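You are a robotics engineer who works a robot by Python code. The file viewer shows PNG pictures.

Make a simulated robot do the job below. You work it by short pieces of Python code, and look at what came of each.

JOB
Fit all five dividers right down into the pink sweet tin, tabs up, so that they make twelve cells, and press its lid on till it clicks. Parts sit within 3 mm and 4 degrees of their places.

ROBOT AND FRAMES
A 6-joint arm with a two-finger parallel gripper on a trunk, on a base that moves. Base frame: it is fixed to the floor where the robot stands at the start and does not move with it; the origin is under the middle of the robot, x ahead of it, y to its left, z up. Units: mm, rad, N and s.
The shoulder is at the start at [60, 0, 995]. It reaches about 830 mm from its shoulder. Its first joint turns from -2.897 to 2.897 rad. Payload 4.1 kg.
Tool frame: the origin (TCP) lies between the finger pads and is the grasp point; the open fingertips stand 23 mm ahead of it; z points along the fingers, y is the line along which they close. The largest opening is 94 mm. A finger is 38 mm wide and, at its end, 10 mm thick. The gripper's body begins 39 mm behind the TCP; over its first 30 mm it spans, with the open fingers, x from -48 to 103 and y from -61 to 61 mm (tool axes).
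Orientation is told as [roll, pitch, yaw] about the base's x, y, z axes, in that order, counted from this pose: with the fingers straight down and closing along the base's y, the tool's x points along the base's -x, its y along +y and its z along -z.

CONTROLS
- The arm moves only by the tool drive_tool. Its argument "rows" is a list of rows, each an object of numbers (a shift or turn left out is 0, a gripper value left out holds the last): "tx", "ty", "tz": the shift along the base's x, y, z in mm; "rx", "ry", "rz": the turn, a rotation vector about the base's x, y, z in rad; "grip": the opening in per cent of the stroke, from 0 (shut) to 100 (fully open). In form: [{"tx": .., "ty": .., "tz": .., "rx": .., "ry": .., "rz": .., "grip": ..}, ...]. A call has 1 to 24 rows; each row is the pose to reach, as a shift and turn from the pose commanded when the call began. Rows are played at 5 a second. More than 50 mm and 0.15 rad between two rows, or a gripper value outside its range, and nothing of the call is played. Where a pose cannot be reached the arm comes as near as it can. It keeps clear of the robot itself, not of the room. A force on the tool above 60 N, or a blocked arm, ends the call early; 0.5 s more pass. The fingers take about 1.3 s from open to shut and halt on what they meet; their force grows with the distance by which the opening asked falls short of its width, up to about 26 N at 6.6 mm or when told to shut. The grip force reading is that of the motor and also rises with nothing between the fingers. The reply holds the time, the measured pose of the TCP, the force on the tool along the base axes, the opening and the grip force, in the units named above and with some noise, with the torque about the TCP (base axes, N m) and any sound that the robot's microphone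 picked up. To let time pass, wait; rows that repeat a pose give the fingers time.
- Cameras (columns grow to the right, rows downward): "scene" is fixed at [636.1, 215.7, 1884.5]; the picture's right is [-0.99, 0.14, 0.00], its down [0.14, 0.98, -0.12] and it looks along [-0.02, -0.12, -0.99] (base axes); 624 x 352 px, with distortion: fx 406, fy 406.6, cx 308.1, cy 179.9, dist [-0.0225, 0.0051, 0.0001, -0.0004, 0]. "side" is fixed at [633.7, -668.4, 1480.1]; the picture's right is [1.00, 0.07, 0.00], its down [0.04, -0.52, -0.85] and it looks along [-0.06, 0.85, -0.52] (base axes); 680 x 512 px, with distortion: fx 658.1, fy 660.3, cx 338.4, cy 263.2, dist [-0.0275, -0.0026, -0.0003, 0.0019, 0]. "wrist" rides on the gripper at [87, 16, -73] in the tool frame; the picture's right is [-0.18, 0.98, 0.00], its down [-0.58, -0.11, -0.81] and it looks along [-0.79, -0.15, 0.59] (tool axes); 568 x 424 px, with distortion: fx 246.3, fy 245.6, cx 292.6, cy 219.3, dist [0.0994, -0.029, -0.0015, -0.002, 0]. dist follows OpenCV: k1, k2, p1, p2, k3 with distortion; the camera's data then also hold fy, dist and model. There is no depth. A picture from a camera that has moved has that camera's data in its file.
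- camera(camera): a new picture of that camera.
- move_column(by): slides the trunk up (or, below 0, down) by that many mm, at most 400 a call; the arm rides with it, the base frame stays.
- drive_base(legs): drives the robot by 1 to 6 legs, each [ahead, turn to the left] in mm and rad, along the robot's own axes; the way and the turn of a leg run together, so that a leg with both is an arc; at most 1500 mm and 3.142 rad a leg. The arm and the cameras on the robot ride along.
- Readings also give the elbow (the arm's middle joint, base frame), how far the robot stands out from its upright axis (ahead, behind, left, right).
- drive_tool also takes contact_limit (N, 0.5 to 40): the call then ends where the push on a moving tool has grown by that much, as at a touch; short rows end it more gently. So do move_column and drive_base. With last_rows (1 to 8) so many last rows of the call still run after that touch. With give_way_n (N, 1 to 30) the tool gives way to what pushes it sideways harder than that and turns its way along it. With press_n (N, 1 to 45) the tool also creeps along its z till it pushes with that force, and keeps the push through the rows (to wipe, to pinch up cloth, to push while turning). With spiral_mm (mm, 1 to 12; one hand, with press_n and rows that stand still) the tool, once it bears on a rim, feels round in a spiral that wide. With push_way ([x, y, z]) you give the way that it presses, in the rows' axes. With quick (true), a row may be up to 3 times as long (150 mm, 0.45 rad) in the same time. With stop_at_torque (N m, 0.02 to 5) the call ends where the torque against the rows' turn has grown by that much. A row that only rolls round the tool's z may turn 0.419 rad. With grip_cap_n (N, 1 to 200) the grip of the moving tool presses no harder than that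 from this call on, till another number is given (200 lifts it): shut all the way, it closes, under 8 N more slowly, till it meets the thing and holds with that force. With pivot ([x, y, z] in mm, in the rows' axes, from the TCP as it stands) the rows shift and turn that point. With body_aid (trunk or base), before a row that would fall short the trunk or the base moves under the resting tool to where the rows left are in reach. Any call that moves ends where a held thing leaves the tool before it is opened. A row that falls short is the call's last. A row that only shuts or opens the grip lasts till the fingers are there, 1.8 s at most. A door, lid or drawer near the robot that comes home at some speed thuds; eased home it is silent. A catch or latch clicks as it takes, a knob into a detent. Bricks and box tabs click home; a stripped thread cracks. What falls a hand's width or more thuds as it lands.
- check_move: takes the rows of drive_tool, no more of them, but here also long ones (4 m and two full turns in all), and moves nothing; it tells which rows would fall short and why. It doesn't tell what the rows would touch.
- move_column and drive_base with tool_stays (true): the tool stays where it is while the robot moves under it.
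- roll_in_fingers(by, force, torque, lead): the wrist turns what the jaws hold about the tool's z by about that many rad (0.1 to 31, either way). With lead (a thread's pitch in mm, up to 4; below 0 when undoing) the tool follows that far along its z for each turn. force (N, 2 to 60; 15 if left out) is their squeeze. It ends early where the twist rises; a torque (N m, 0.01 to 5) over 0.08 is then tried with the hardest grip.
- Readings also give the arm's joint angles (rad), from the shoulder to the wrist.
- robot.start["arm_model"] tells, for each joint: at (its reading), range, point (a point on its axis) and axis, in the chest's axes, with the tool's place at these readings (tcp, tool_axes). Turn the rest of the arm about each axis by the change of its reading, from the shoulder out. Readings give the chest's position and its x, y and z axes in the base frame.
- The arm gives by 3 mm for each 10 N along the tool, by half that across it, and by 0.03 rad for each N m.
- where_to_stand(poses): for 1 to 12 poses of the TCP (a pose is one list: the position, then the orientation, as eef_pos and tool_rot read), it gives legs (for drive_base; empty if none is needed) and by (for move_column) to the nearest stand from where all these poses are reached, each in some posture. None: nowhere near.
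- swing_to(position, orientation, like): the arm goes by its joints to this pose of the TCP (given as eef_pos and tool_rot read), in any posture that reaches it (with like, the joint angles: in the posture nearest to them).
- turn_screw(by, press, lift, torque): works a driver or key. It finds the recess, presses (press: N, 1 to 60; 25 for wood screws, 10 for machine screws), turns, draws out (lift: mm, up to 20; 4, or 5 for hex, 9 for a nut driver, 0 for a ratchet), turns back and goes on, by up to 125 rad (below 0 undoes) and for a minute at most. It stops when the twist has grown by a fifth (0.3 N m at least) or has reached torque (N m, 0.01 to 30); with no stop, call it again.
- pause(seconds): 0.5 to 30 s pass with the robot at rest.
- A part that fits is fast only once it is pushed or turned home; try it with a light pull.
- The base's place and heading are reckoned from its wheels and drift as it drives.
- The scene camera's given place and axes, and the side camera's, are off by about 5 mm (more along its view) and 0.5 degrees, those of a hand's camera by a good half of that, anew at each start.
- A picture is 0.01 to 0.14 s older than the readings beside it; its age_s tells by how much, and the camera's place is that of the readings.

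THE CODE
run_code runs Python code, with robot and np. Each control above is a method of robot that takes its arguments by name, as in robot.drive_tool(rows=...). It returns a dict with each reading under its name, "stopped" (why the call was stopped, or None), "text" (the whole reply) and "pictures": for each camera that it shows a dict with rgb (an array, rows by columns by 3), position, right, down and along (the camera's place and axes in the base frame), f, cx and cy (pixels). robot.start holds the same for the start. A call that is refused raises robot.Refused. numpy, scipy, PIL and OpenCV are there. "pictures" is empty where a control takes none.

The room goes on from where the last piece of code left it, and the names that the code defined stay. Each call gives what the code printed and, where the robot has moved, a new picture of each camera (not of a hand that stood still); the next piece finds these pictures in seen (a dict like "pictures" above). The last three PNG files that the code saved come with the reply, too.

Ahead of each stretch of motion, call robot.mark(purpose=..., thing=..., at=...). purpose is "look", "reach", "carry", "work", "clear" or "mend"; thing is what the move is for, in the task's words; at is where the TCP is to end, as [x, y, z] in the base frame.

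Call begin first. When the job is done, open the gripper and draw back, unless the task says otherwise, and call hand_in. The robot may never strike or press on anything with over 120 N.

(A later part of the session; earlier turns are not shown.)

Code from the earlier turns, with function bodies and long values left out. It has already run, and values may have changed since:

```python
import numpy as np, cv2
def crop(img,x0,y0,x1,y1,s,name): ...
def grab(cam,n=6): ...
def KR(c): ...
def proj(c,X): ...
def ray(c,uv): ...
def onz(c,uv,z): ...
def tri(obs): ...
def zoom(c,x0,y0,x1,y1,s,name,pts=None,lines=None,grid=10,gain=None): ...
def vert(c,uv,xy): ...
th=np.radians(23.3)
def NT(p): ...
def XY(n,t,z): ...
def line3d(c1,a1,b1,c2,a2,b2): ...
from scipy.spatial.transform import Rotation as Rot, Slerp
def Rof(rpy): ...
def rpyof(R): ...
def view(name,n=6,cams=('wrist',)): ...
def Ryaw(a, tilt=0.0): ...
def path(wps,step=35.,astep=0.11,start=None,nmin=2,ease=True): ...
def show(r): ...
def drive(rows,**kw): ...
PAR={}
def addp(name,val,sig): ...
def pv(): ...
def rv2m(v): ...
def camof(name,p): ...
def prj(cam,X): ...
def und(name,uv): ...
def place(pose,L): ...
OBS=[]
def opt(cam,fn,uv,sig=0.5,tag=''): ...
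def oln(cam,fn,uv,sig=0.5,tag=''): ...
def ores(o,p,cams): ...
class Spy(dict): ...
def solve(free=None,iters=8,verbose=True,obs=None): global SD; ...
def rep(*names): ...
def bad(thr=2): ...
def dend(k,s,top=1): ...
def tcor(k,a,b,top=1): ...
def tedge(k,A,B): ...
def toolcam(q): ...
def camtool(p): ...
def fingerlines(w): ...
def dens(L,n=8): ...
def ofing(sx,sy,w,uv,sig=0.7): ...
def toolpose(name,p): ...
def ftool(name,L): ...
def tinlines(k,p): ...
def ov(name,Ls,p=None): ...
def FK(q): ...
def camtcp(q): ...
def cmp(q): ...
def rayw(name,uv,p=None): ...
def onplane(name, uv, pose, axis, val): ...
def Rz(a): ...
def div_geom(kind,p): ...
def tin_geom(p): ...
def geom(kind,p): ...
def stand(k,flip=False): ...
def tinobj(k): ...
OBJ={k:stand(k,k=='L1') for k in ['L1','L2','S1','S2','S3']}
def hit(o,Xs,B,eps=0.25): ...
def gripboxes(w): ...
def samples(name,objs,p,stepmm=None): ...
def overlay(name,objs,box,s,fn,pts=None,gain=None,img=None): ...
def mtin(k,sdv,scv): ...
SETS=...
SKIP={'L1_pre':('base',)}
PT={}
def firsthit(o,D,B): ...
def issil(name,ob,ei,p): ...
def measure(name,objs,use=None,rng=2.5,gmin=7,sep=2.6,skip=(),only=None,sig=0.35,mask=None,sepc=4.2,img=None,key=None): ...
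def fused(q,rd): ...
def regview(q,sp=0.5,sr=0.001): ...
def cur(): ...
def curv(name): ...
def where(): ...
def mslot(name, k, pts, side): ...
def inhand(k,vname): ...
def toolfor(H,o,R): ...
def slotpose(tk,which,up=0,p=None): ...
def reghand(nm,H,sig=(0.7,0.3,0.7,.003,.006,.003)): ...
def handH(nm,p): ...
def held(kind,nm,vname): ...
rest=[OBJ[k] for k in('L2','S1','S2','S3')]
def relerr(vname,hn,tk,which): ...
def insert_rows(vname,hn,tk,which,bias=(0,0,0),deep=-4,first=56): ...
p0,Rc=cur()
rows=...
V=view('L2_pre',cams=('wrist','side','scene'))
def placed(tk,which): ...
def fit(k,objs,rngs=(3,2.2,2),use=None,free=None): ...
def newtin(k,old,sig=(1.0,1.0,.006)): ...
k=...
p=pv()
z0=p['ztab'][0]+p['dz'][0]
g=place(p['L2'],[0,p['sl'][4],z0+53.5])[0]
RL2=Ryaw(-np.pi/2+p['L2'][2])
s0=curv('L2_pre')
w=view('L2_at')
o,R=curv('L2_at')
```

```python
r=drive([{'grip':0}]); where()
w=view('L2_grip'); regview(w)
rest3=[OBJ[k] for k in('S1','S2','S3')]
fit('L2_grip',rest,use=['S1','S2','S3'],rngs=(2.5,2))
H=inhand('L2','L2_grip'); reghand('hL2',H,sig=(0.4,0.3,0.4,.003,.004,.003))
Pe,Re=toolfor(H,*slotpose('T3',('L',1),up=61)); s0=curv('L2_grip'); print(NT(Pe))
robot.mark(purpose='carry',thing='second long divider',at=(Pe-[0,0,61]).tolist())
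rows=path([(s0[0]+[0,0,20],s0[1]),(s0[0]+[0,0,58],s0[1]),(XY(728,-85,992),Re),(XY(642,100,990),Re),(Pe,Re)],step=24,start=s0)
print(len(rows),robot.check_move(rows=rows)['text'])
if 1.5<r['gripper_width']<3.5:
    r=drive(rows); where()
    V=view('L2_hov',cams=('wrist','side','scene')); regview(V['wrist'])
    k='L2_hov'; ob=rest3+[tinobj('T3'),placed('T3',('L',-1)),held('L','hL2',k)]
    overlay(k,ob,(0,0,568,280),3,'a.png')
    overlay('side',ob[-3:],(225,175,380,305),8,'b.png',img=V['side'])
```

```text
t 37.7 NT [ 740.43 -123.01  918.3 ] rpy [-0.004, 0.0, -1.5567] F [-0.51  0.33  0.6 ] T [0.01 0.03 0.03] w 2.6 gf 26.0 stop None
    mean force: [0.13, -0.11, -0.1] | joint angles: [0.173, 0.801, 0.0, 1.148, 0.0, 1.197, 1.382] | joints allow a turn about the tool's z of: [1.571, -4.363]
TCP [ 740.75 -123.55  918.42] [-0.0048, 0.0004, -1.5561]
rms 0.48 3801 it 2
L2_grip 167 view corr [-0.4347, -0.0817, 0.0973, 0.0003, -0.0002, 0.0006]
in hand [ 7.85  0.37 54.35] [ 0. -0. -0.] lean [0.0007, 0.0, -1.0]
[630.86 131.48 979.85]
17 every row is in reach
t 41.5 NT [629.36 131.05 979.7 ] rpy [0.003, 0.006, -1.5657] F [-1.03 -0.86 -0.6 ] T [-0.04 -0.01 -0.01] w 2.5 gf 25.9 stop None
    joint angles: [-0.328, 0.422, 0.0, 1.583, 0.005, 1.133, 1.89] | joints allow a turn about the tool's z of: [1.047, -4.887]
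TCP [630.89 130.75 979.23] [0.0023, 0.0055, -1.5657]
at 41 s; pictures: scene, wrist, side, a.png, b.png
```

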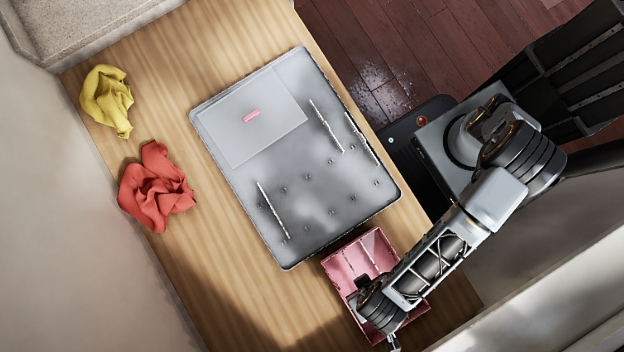

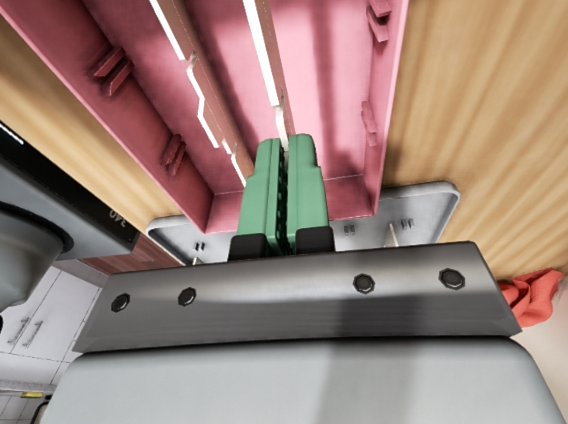

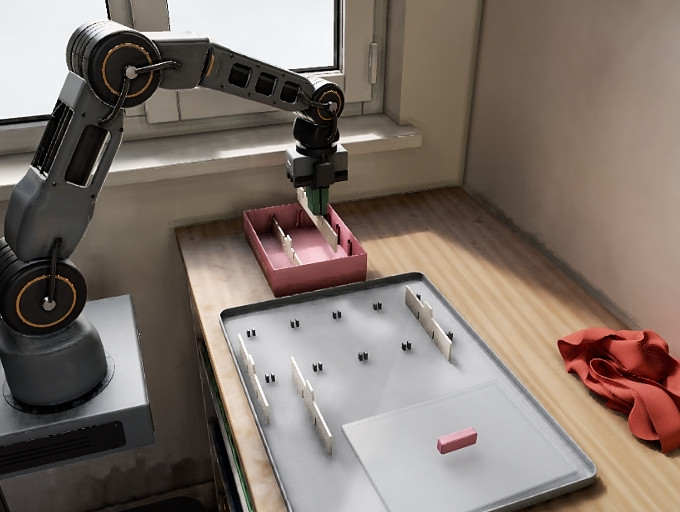

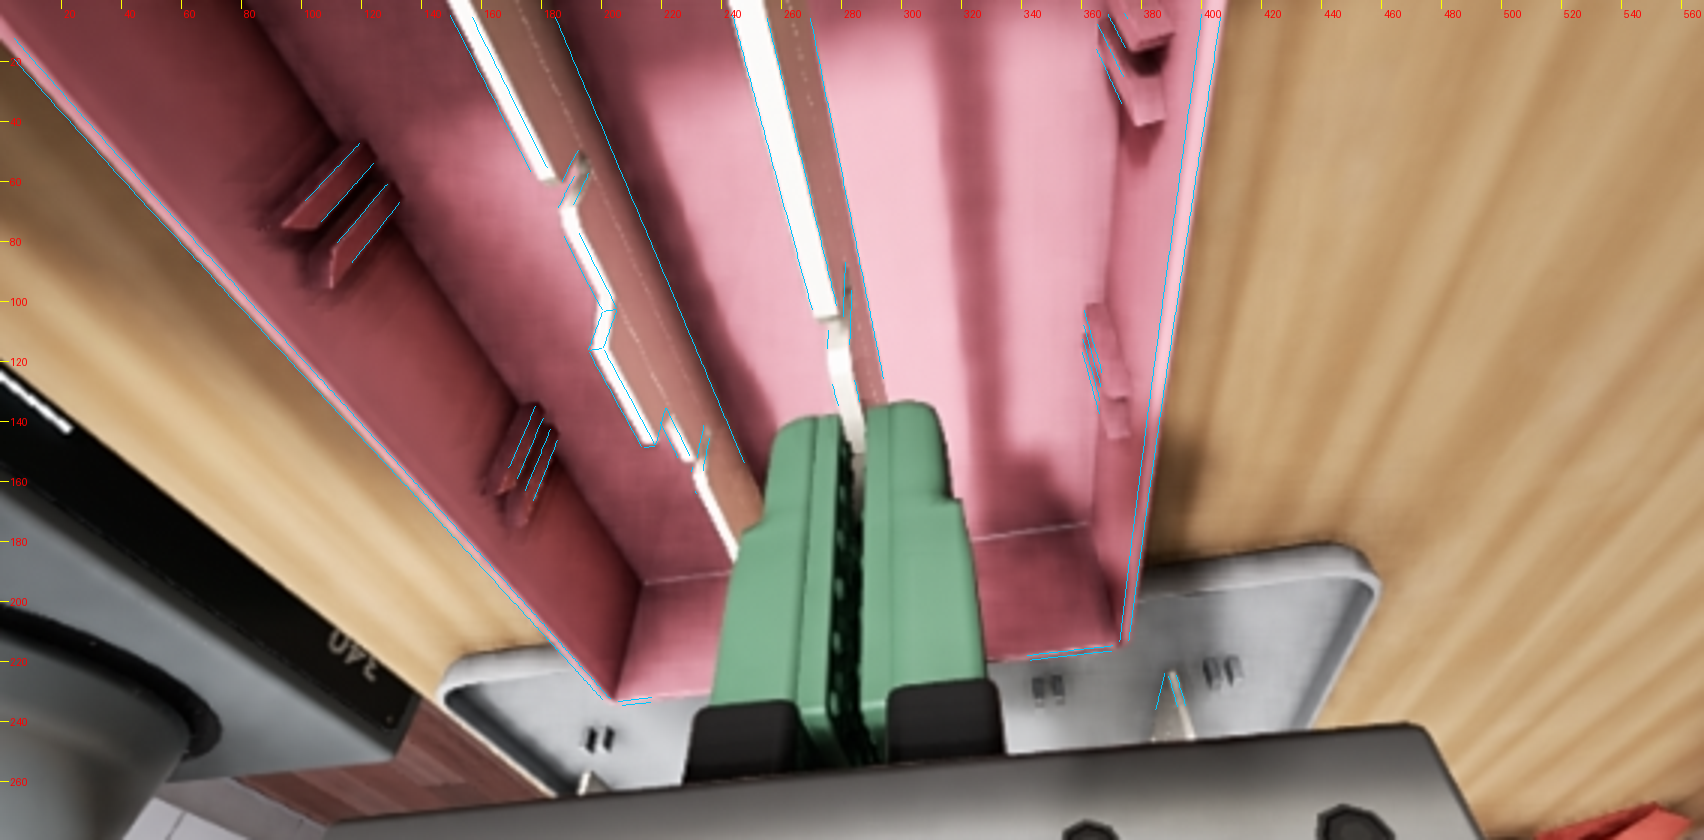

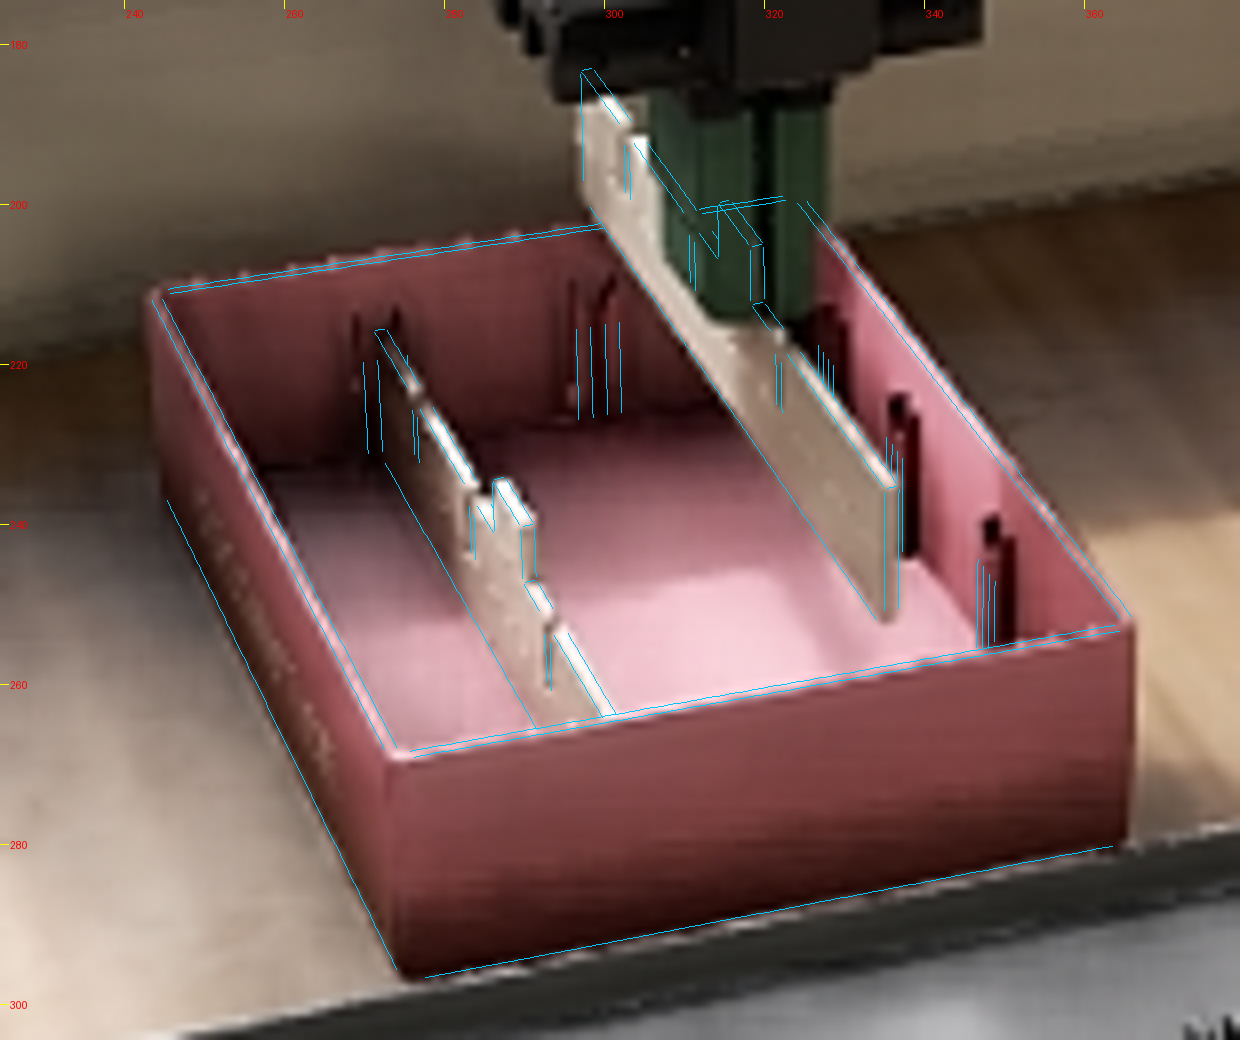

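```python
addp('pL1',[0]*4,[.3,.6,.3,.003])
def placedp(tk,which,nm):
    def f(p):
        o,R=slotpose(tk,which,p=p); e=p[nm]; return o+R@e[:3],R@Rz(e[3])
    return (which[0],f,nm)
addp('T3b',PAR['T3'][0].copy(),[.3,.3,.002])
fit('L2_hov',rest3+[tinobj('T3'),placedp('T3',('L',-1),'pL1'),held('L','hL2','L2_hov')])
rep('T3','pL1','hL2','tw','tin'); relerr('L2_hov','hL2','T3',('L',1))
def blend(vname,tgt,f=0.5):
    o,R=curv(vname); return o+f*(tgt[0]-o),rv2m(f*Rot.from_matrix(tgt[1]@R.T).as_rotvec())@R
def insert_rows(s0,hn,tk,which,bias=(0,0,0),deep=-4,first=56):
    p=pv(); Hh=handH(hn,p); wps=[]
    for up in(first,deep):
        o,R=slotpose(tk,which,up=up); wps.append(toolfor(Hh,o+R@np.array(bias,float),R))
    rows=path([wps[0]],step=10,start=s0,nmin=1,ease=False)
    d=wps[1][0]-s0[0]; base=rows[-1]; n=int(np.ceil((first-deep)/5))
    for i in range(1,n+1): rows.append(dict(base,tz=base['tz']+(d[2]-base['tz'])*i/n))
    return rows,wps[1][0]
rows,Pend=insert_rows(blend('L2_hov',(Pe,Re)),'hL2','T3',('L',1))
print(rows[0],NT(Pend))
p=pv(); o,R=held('L','hL2','L2_hov')[1](p); ot,Rt=slotpose('T3',('L',1))
if np.abs((o-ot)[:2]).max()<3:
    r=drive(rows,contact_limit=7); where()
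    V=view('L2_in',cams=('wrist','side','scene')); regview(V['wrist']); relerr('L2_in','hL2','T3',('L',1))
```

```text
rms 0.48 4323 it 3
L2_hov 522 view corr [-0.4895, 0.0365, 0.3053, -0.0006, -0.0016, 0.0004]
T3 [604.1167, 139.3042, 0.0043] +- [0.2724, 0.3353, 0.0011]
pL1 [-0.3248, 0.2527, -0.0619, -0.0015] +- [0.2191, 0.3114, 0.2907, 0.0017]
hL2 [0.0, -0.0689, -0.0014, 0.0005, -0.0, 0.0002] +- [0.4, 0.1425, 0.3852, 0.0022, 0.0039, 0.002]
tw [2.5063, 1.8125] +- [0.054, 0.5664]
tin [164.9964, 225.6766, 54.1821] +- [0.2516, 0.4972, 0.2643]
offset in slot axes (across, along, up) [-0.4  -0.56 61.75] turn [0.0042, -0.0034, 0.001]
{'tx': 0.2254153757497761, 'ty': 0.556864406762088, 'tz': -5.8612889429754205, 'rx': -0.0024945608593268413, 'ry': 0.000541300649993283, 'rz': -0.0005668043977070762} [631.13 131.53 913.85]
t 44.9 NT [629.73 131.65 918.6 ] rpy [0.001, 0.002, -1.5677] F [-0.26  0.66  0.4 ] T [-0.07  0.01  0.  ] w 2.5 gf 25.5 stop stopped in row 13: the force on the tool changed by as much as was asked; the commanded pose now lies on the row's line, as far along as the tool got
    joint angles: [-0.33, 0.499, 0.0, 1.658, 0.0, 0.981, 1.894] | joints allow a turn about the tool's z of: [1.047, -4.887] | stopped in row 13: the force on the tool changed by as much as was asked; the commanded pose now lies on the row's line, as far along as the tool got
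TCP [630.62 131.46 918.62] [0.002, 0.0012, -1.5666]
offset in slot axes (across, along, up) [-0.43 -0.04  0.78] turn [0.0004, -0.0015, -0.0003]
at 45 s; pictures: scene, wrist, side
```

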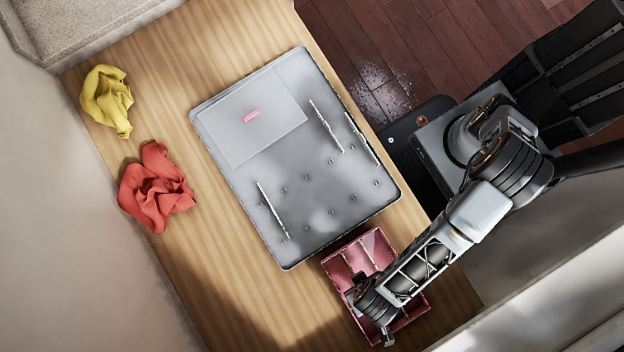

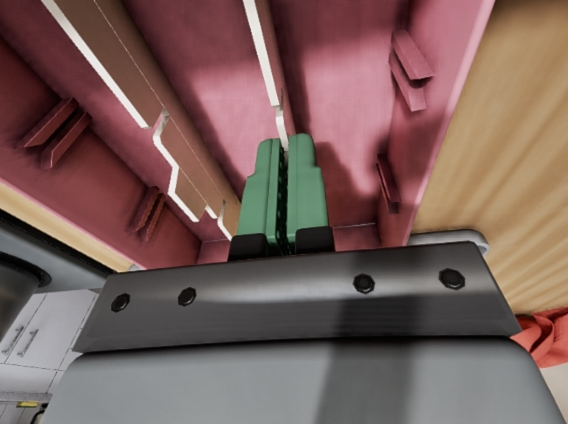

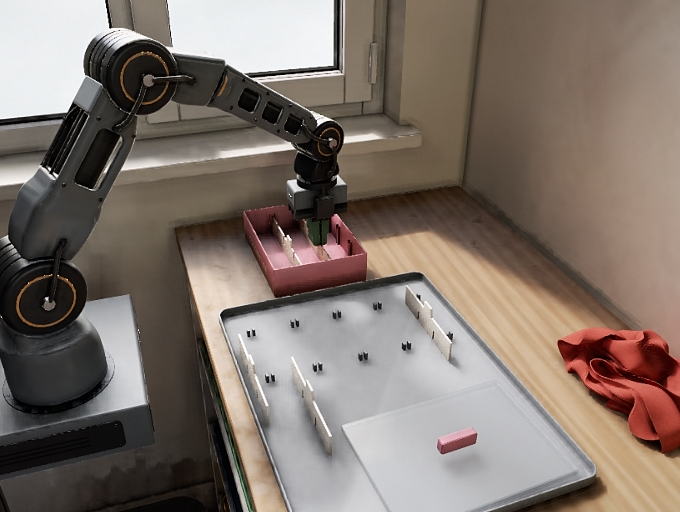

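```python
def line3(n1,a1,b1,n2,a2,b2):
    p1,v1=rayw(n1,[a1,b1]); p2,v2=rayw(n2,[a2,b2]); N=np.cross(v2[0],v2[1]); return np.array([p1+v*((p2-p1)@N)/(v@N) for v in v1])
print('sill',line3('scene',(423,351),(624,224),'side',(0,186),(422,135)))
p=pv(); p0,Rc=cur()
robot.mark(purpose='clear',thing='second long divider',at=(p0+[0,0,50]).tolist())
r=drive([{'grip':15}])
def sgrasp(k):
    p=pv(); return place(p[k],[0,0,p['ztab'][0]+p['dz'][0]+50])[0],Ryaw(-np.pi/2+p[k][2])
g,RS=sgrasp('S3')
robot.mark(purpose='reach',thing='first short divider',at=XY(*g).tolist())
rows=path([(p0+[0,0,22],Rc),(p0+[0,0,45],Rc),(XY(648,80,982),Rc),(XY(710,-112,975),RS),(XY(g[0],g[1],952),RS)],step=30)
print(len(rows),robot.check_move(rows=rows)['text'])
r=drive(rows); where(); LAST=(XY(g[0],g[1],952),RS)
V=view('S3_pre',cams=('wrist','side','scene')); regview(V['wrist'])
overlay('S3_pre',rest3,(0,0,568,280),3,'a.png')
ob=[tinobj('T3'),placed('T3',('L',-1)),placed('T3',('L',1))]
overlay('side',ob,(225,175,380,305),8,'b.png',img=V['side'])
overlay('scene',ob,(310,215,445,352),8,'c.png',img=V['scene'])
```

```text
sill [[ 597.89  287.04 1011.27]
 [  74.07  299.28 1009.07]]
t 45.6 NT [629.64 131.69 918.4 ] rpy [0.001, 0.0, -1.5677] F [ 0.5  -0.87  0.4 ] T [0.01 0.01 0.  ] w 14.0 gf 0.1 stop None
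    mean force: [-0.15, 0.05, 0.34] | joint angles: [-0.33, 0.501, 0.0, 1.658, 0.0, 0.981, 1.894] | joints allow a turn about the tool's z of: [1.047, -4.887]
14 every row is in reach
t 48.9 NT [ 719.18 -140.75  951.6 ] rpy [0.001, 0.0, -1.5837] F [0.92 0.37 0.  ] T [-0.   -0.03 -0.01] w 14.0 gf 0.0 stop None
    joint angles: [0.209, 0.7, 0.0, 1.222, -0.002, 1.218, 1.374] | joints allow a turn about the tool's z of: [1.571, -4.363]
TCP [ 719.42 -141.33  951.7 ] [0.0011, -0.0019, -1.5842]
at 49 s; pictures: scene, wrist, side, a.png, b.png, c.png
```

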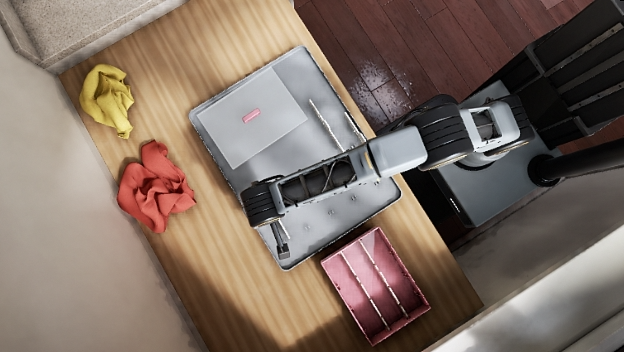

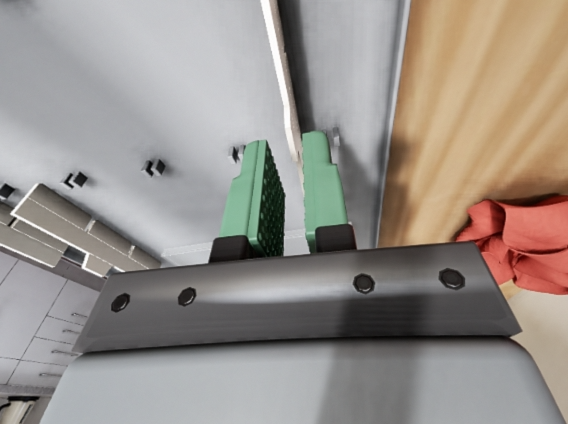

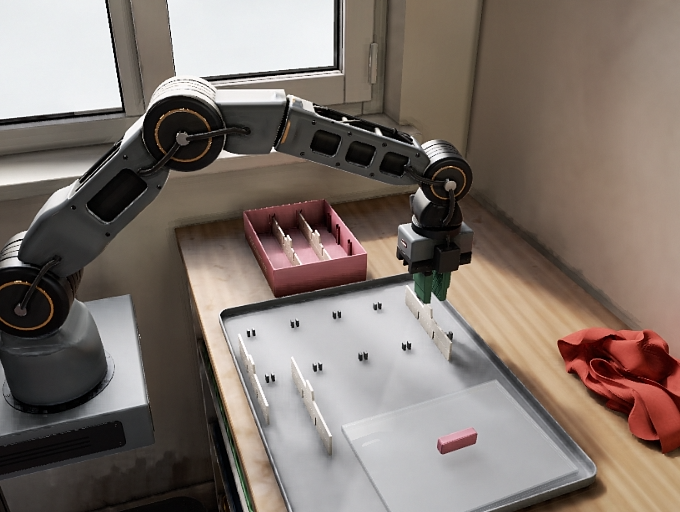

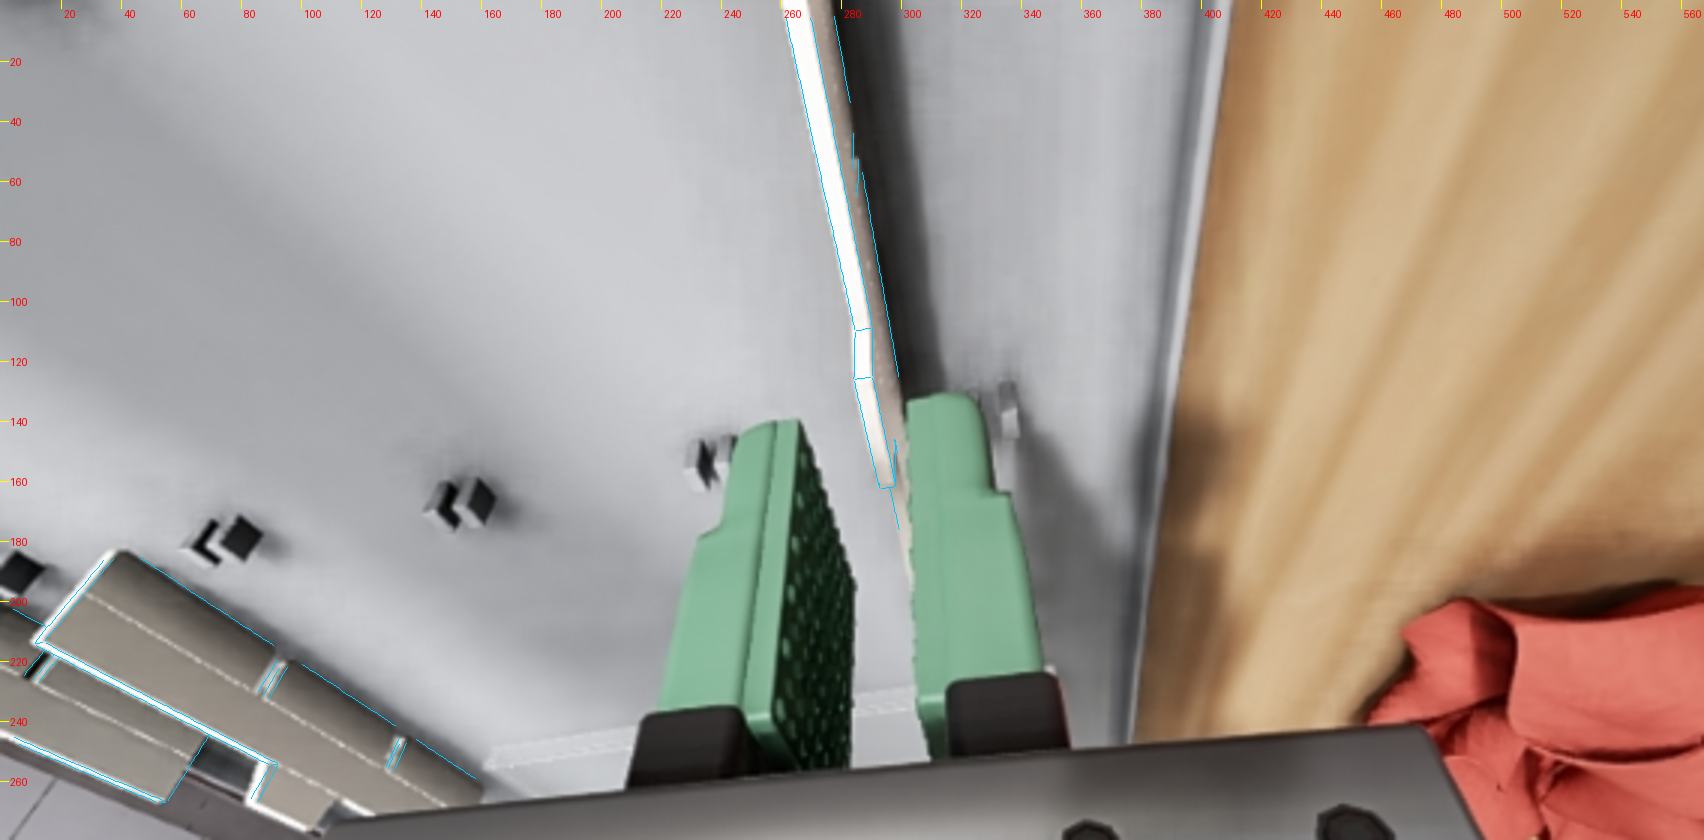

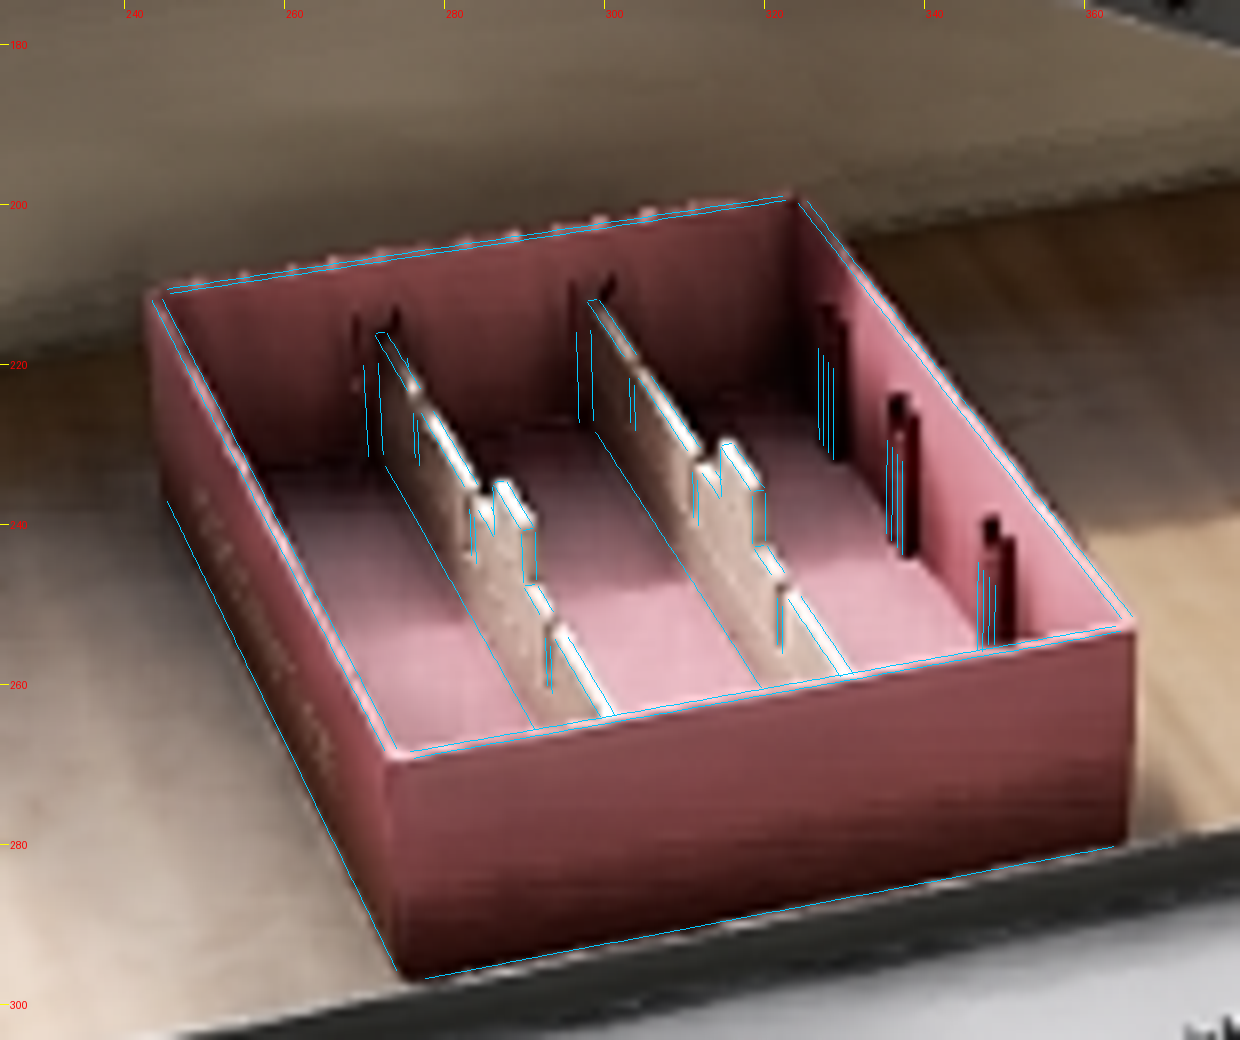

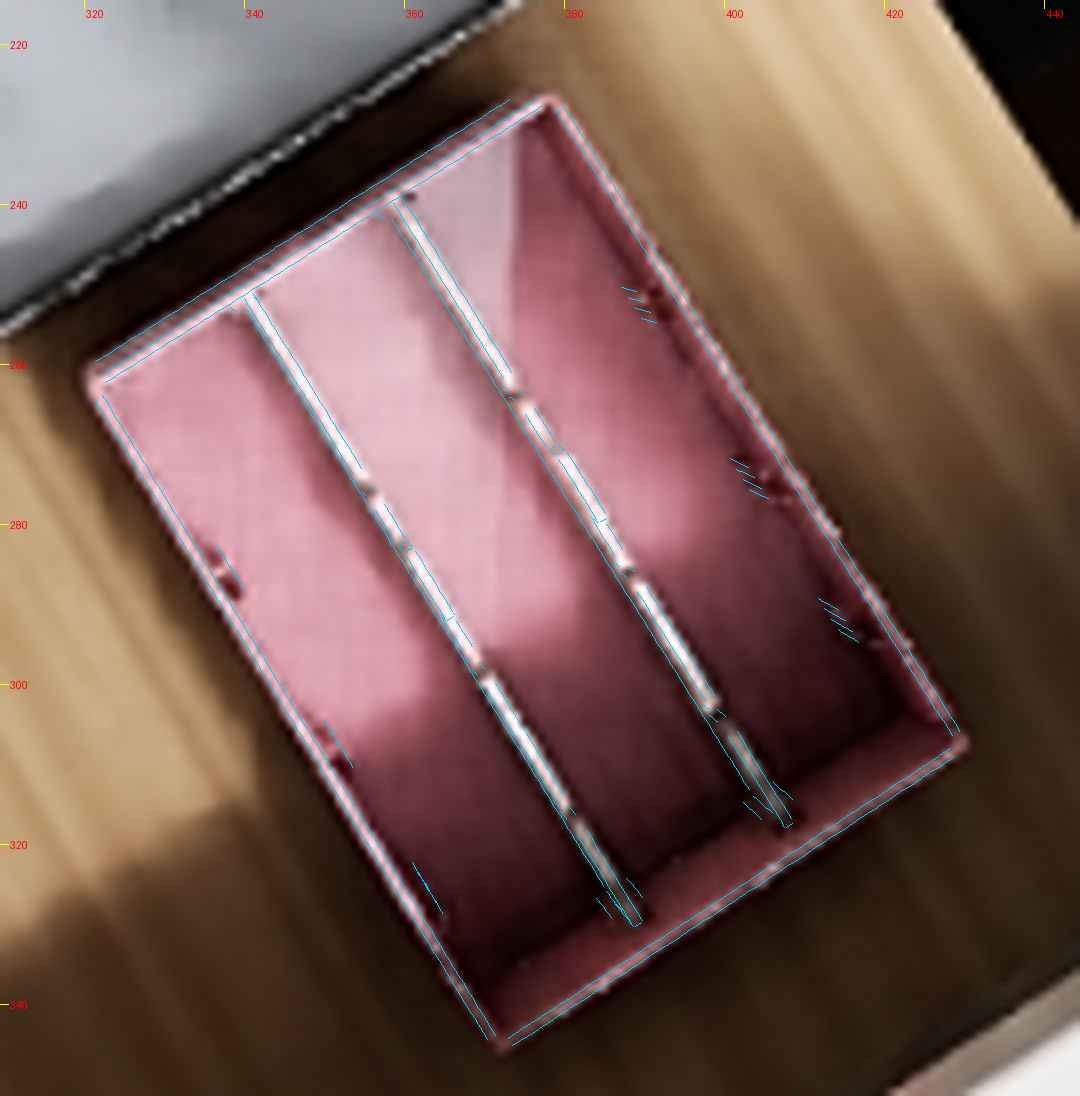

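```python
def pickS(k,others,label):
    global LAST
    fit(k+'_pre',others,rngs=(2.5,2))
    g,RS=sgrasp(k); s0=blend(k+'_pre',LAST); o,R=curv(k+'_pre'); print('offset',NT(o)-g)
    assert np.abs((NT(o)-g)[:2]).max()<3
    robot.mark(purpose='reach',thing=label,at=XY(*g).tolist())
    r=drive(path([(XY(g[0],g[1],942),RS),(XY(*g),RS)],step=14,start=s0)); where()
    w=view(k+'_at'); regview(w); fit(k+'_at',others,rngs=(2.5,2))
    o,R=curv(k+'_at'); print('offset',NT(o)-sgrasp(k)[0])
    assert abs((NT(o)-sgrasp(k)[0])[0])<2
    r=drive([{'grip':0}]); w=view(k+'_grip'); regview(w)
    H=inhand(k,k+'_at'); reghand('h'+k,H,sig=(0.4,0.3,0.4,.003,.004,.003))
    overlay(k+'_at',others,(150,0,380,260),4,'a.png',PT[k+'_at']); zoom(w,150,0,380,260,4,'b.png')
    return H
H=pickS('S3',rest3,'first short divider')
```

```text
rms 0.48 4532 it 6
S3_pre 209 view corr [0.2047, 0.2937, 0.3817, 0.0004, -0.0003, 0.0003]
offset [ 0.32 -0.56 37.93]
t 50.1 NT [ 719.   -139.91  913.9 ] rpy [0.002, -0.003, -1.5927] F [ 0.17  0.14 -0.3 ] T [ 0.04  0.   -0.02] w 14.0 gf 0.0 stop None
    joint angles: [0.206, 0.738, 0.0, 1.272, -0.002, 1.129, 1.386] | joints allow a turn about the tool's z of: [1.571, -4.363]
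TCP [ 719.3  -139.86  914.04] [0.0016, -0.0031, -1.5926]
rms 0.49 4746 it 5
S3_at 214 view corr [0.243, 0.5884, 0.1663, 0.0002, 0.0, -0.0001]
offset [0.27 1.23 0.04]
t 50.9 NT [ 719.   -139.91  913.8 ] rpy [0.002, -0.003, -1.5927] F [0.29 0.42 0.6 ] T [ 0.01 -0.02  0.  ] w 2.5 gf 25.6 stop None
    mean force: [-0.14, 0.17, 0.08] | joint angles: [0.206, 0.738, 0.0, 1.272, -0.002, 1.129, 1.386] | joints allow a turn about the tool's z of: [1.571, -4.363]
in hand [-1.09 -0.32 50.04] [0. 0. 0.] lean [-0.0029, 0.0, -1.0]
at 51 s; pictures: scene, wrist, side, a.png, b.png
```

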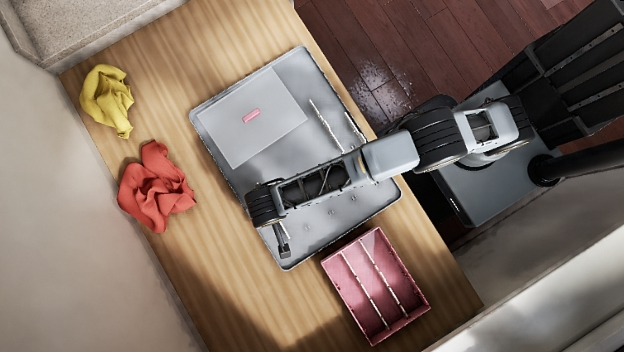

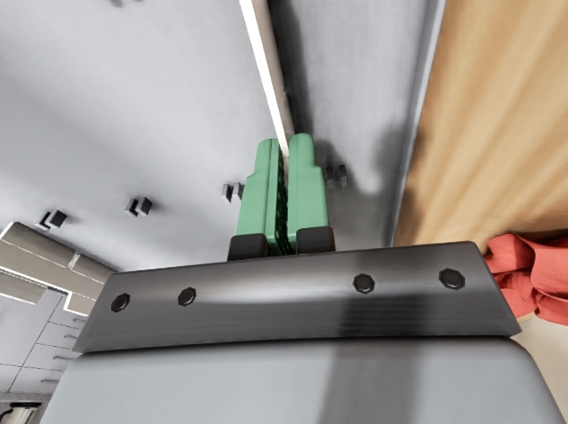

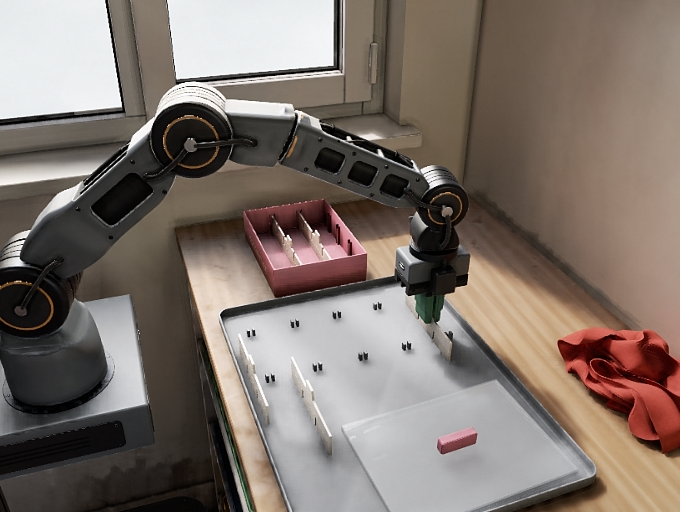

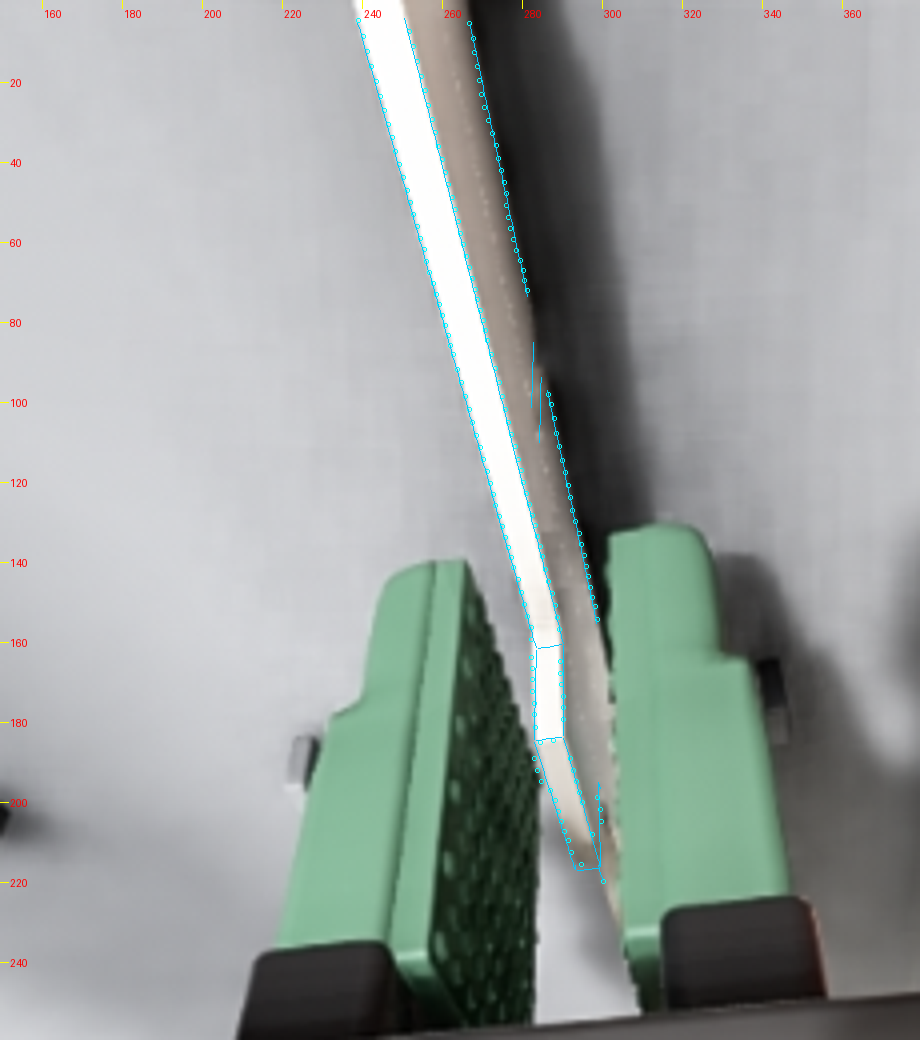

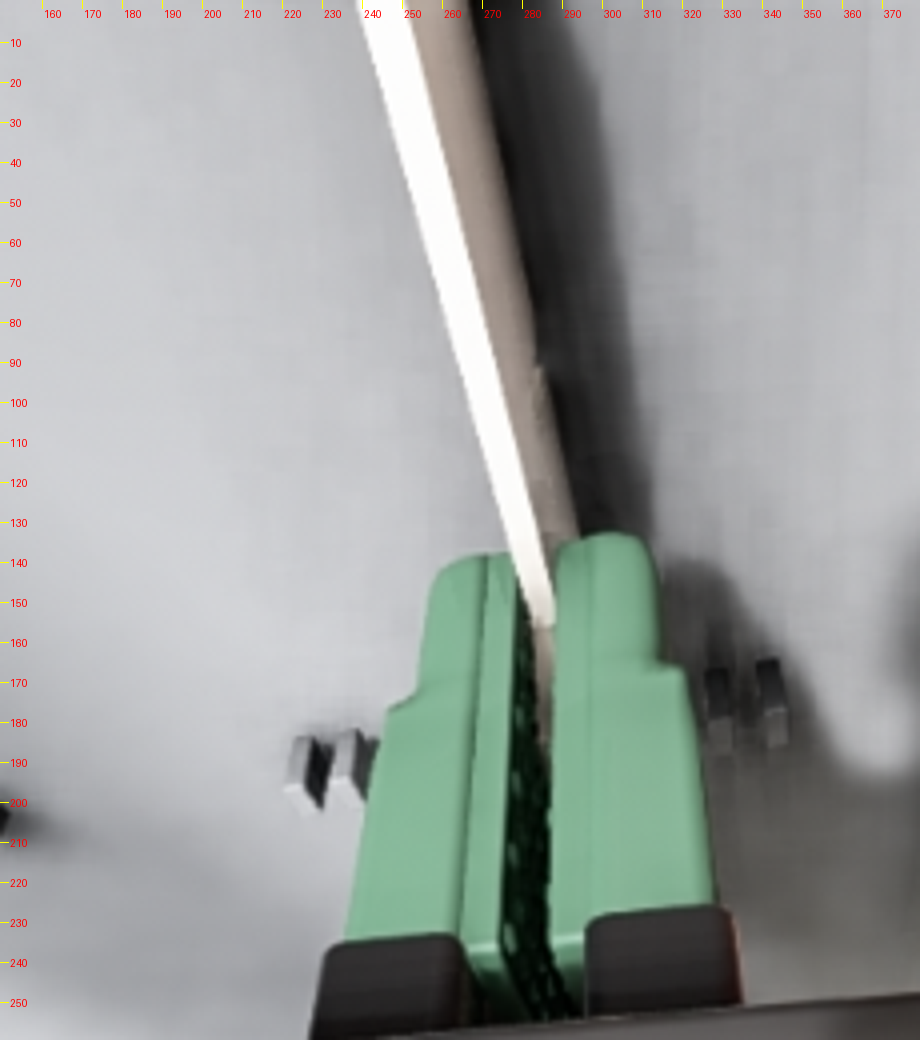

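```python
addp('pL2',[0]*4,[.3,.6,.3,.003])
INT=[tinobj('T3'),placedp('T3',('L',-1),'pL1'),placedp('T3',('L',1),'pL2')]
def carryS(k,idx,label,via):
    global LAST,V
    wh=('S',idx,np.pi/2); Pe,Re=toolfor(handH('h'+k,pv()),*slotpose('T3',wh,up=61)); s0=curv(k+'_at'); print(NT(Pe),rpyof(Re)-[0,0,th])
    robot.mark(purpose='carry',thing=label,at=(Pe-[0,0,61]).tolist())
    rows=path([(s0[0]+[0,0,20],s0[1]),(s0[0]+[0,0,58],s0[1])]+via(Pe,Re)+[(Pe,Re)],step=28,astep=0.135,start=s0)
    c=robot.check_move(rows=rows)['text']; print(len(rows),c); assert 'every row' in c
    r=drive(rows); where(); LAST=(Pe,Re)
    V=view(k+'_hov',cams=('wrist','side','scene')); regview(V['wrist'])
    ob=INT+[held('S','h'+k,k+'_hov')]
    overlay(k+'_hov',ob,(0,0,568,280),3,'a.png'); overlay('side',ob,(225,165,380,305),8,'b.png',img=V['side'])
carryS('S3',2,'first short divider',lambda Pe,Re:[(XY(708,-100,988),Ryaw(-1.3)),(XY(625,120,990),Ryaw(-0.1)),(XY(606,195,983),Re)])
```

```text
[602.57 211.05 974.62] [ 0. -0.  0.]
19 every row is in reach
t 55.2 NT [601.2  210.02 973.4 ] rpy [0.001, -0.003, 0.0083] F [ 0.13  0.05 -0.3 ] T [-0.02 -0.    0.  ] w 2.4 gf 25.9 stop None
    joint angles: [-0.503, 0.447, 0.0, 1.564, -0.002, 1.129, 0.492] | joints allow a turn about the tool's z of: [2.443, -3.491]
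TCP [602.25 209.98 973.65] [-0.0008, -0.0029, 0.01]
at 55 s; pictures: scene, wrist, side, a.png, b.png
```

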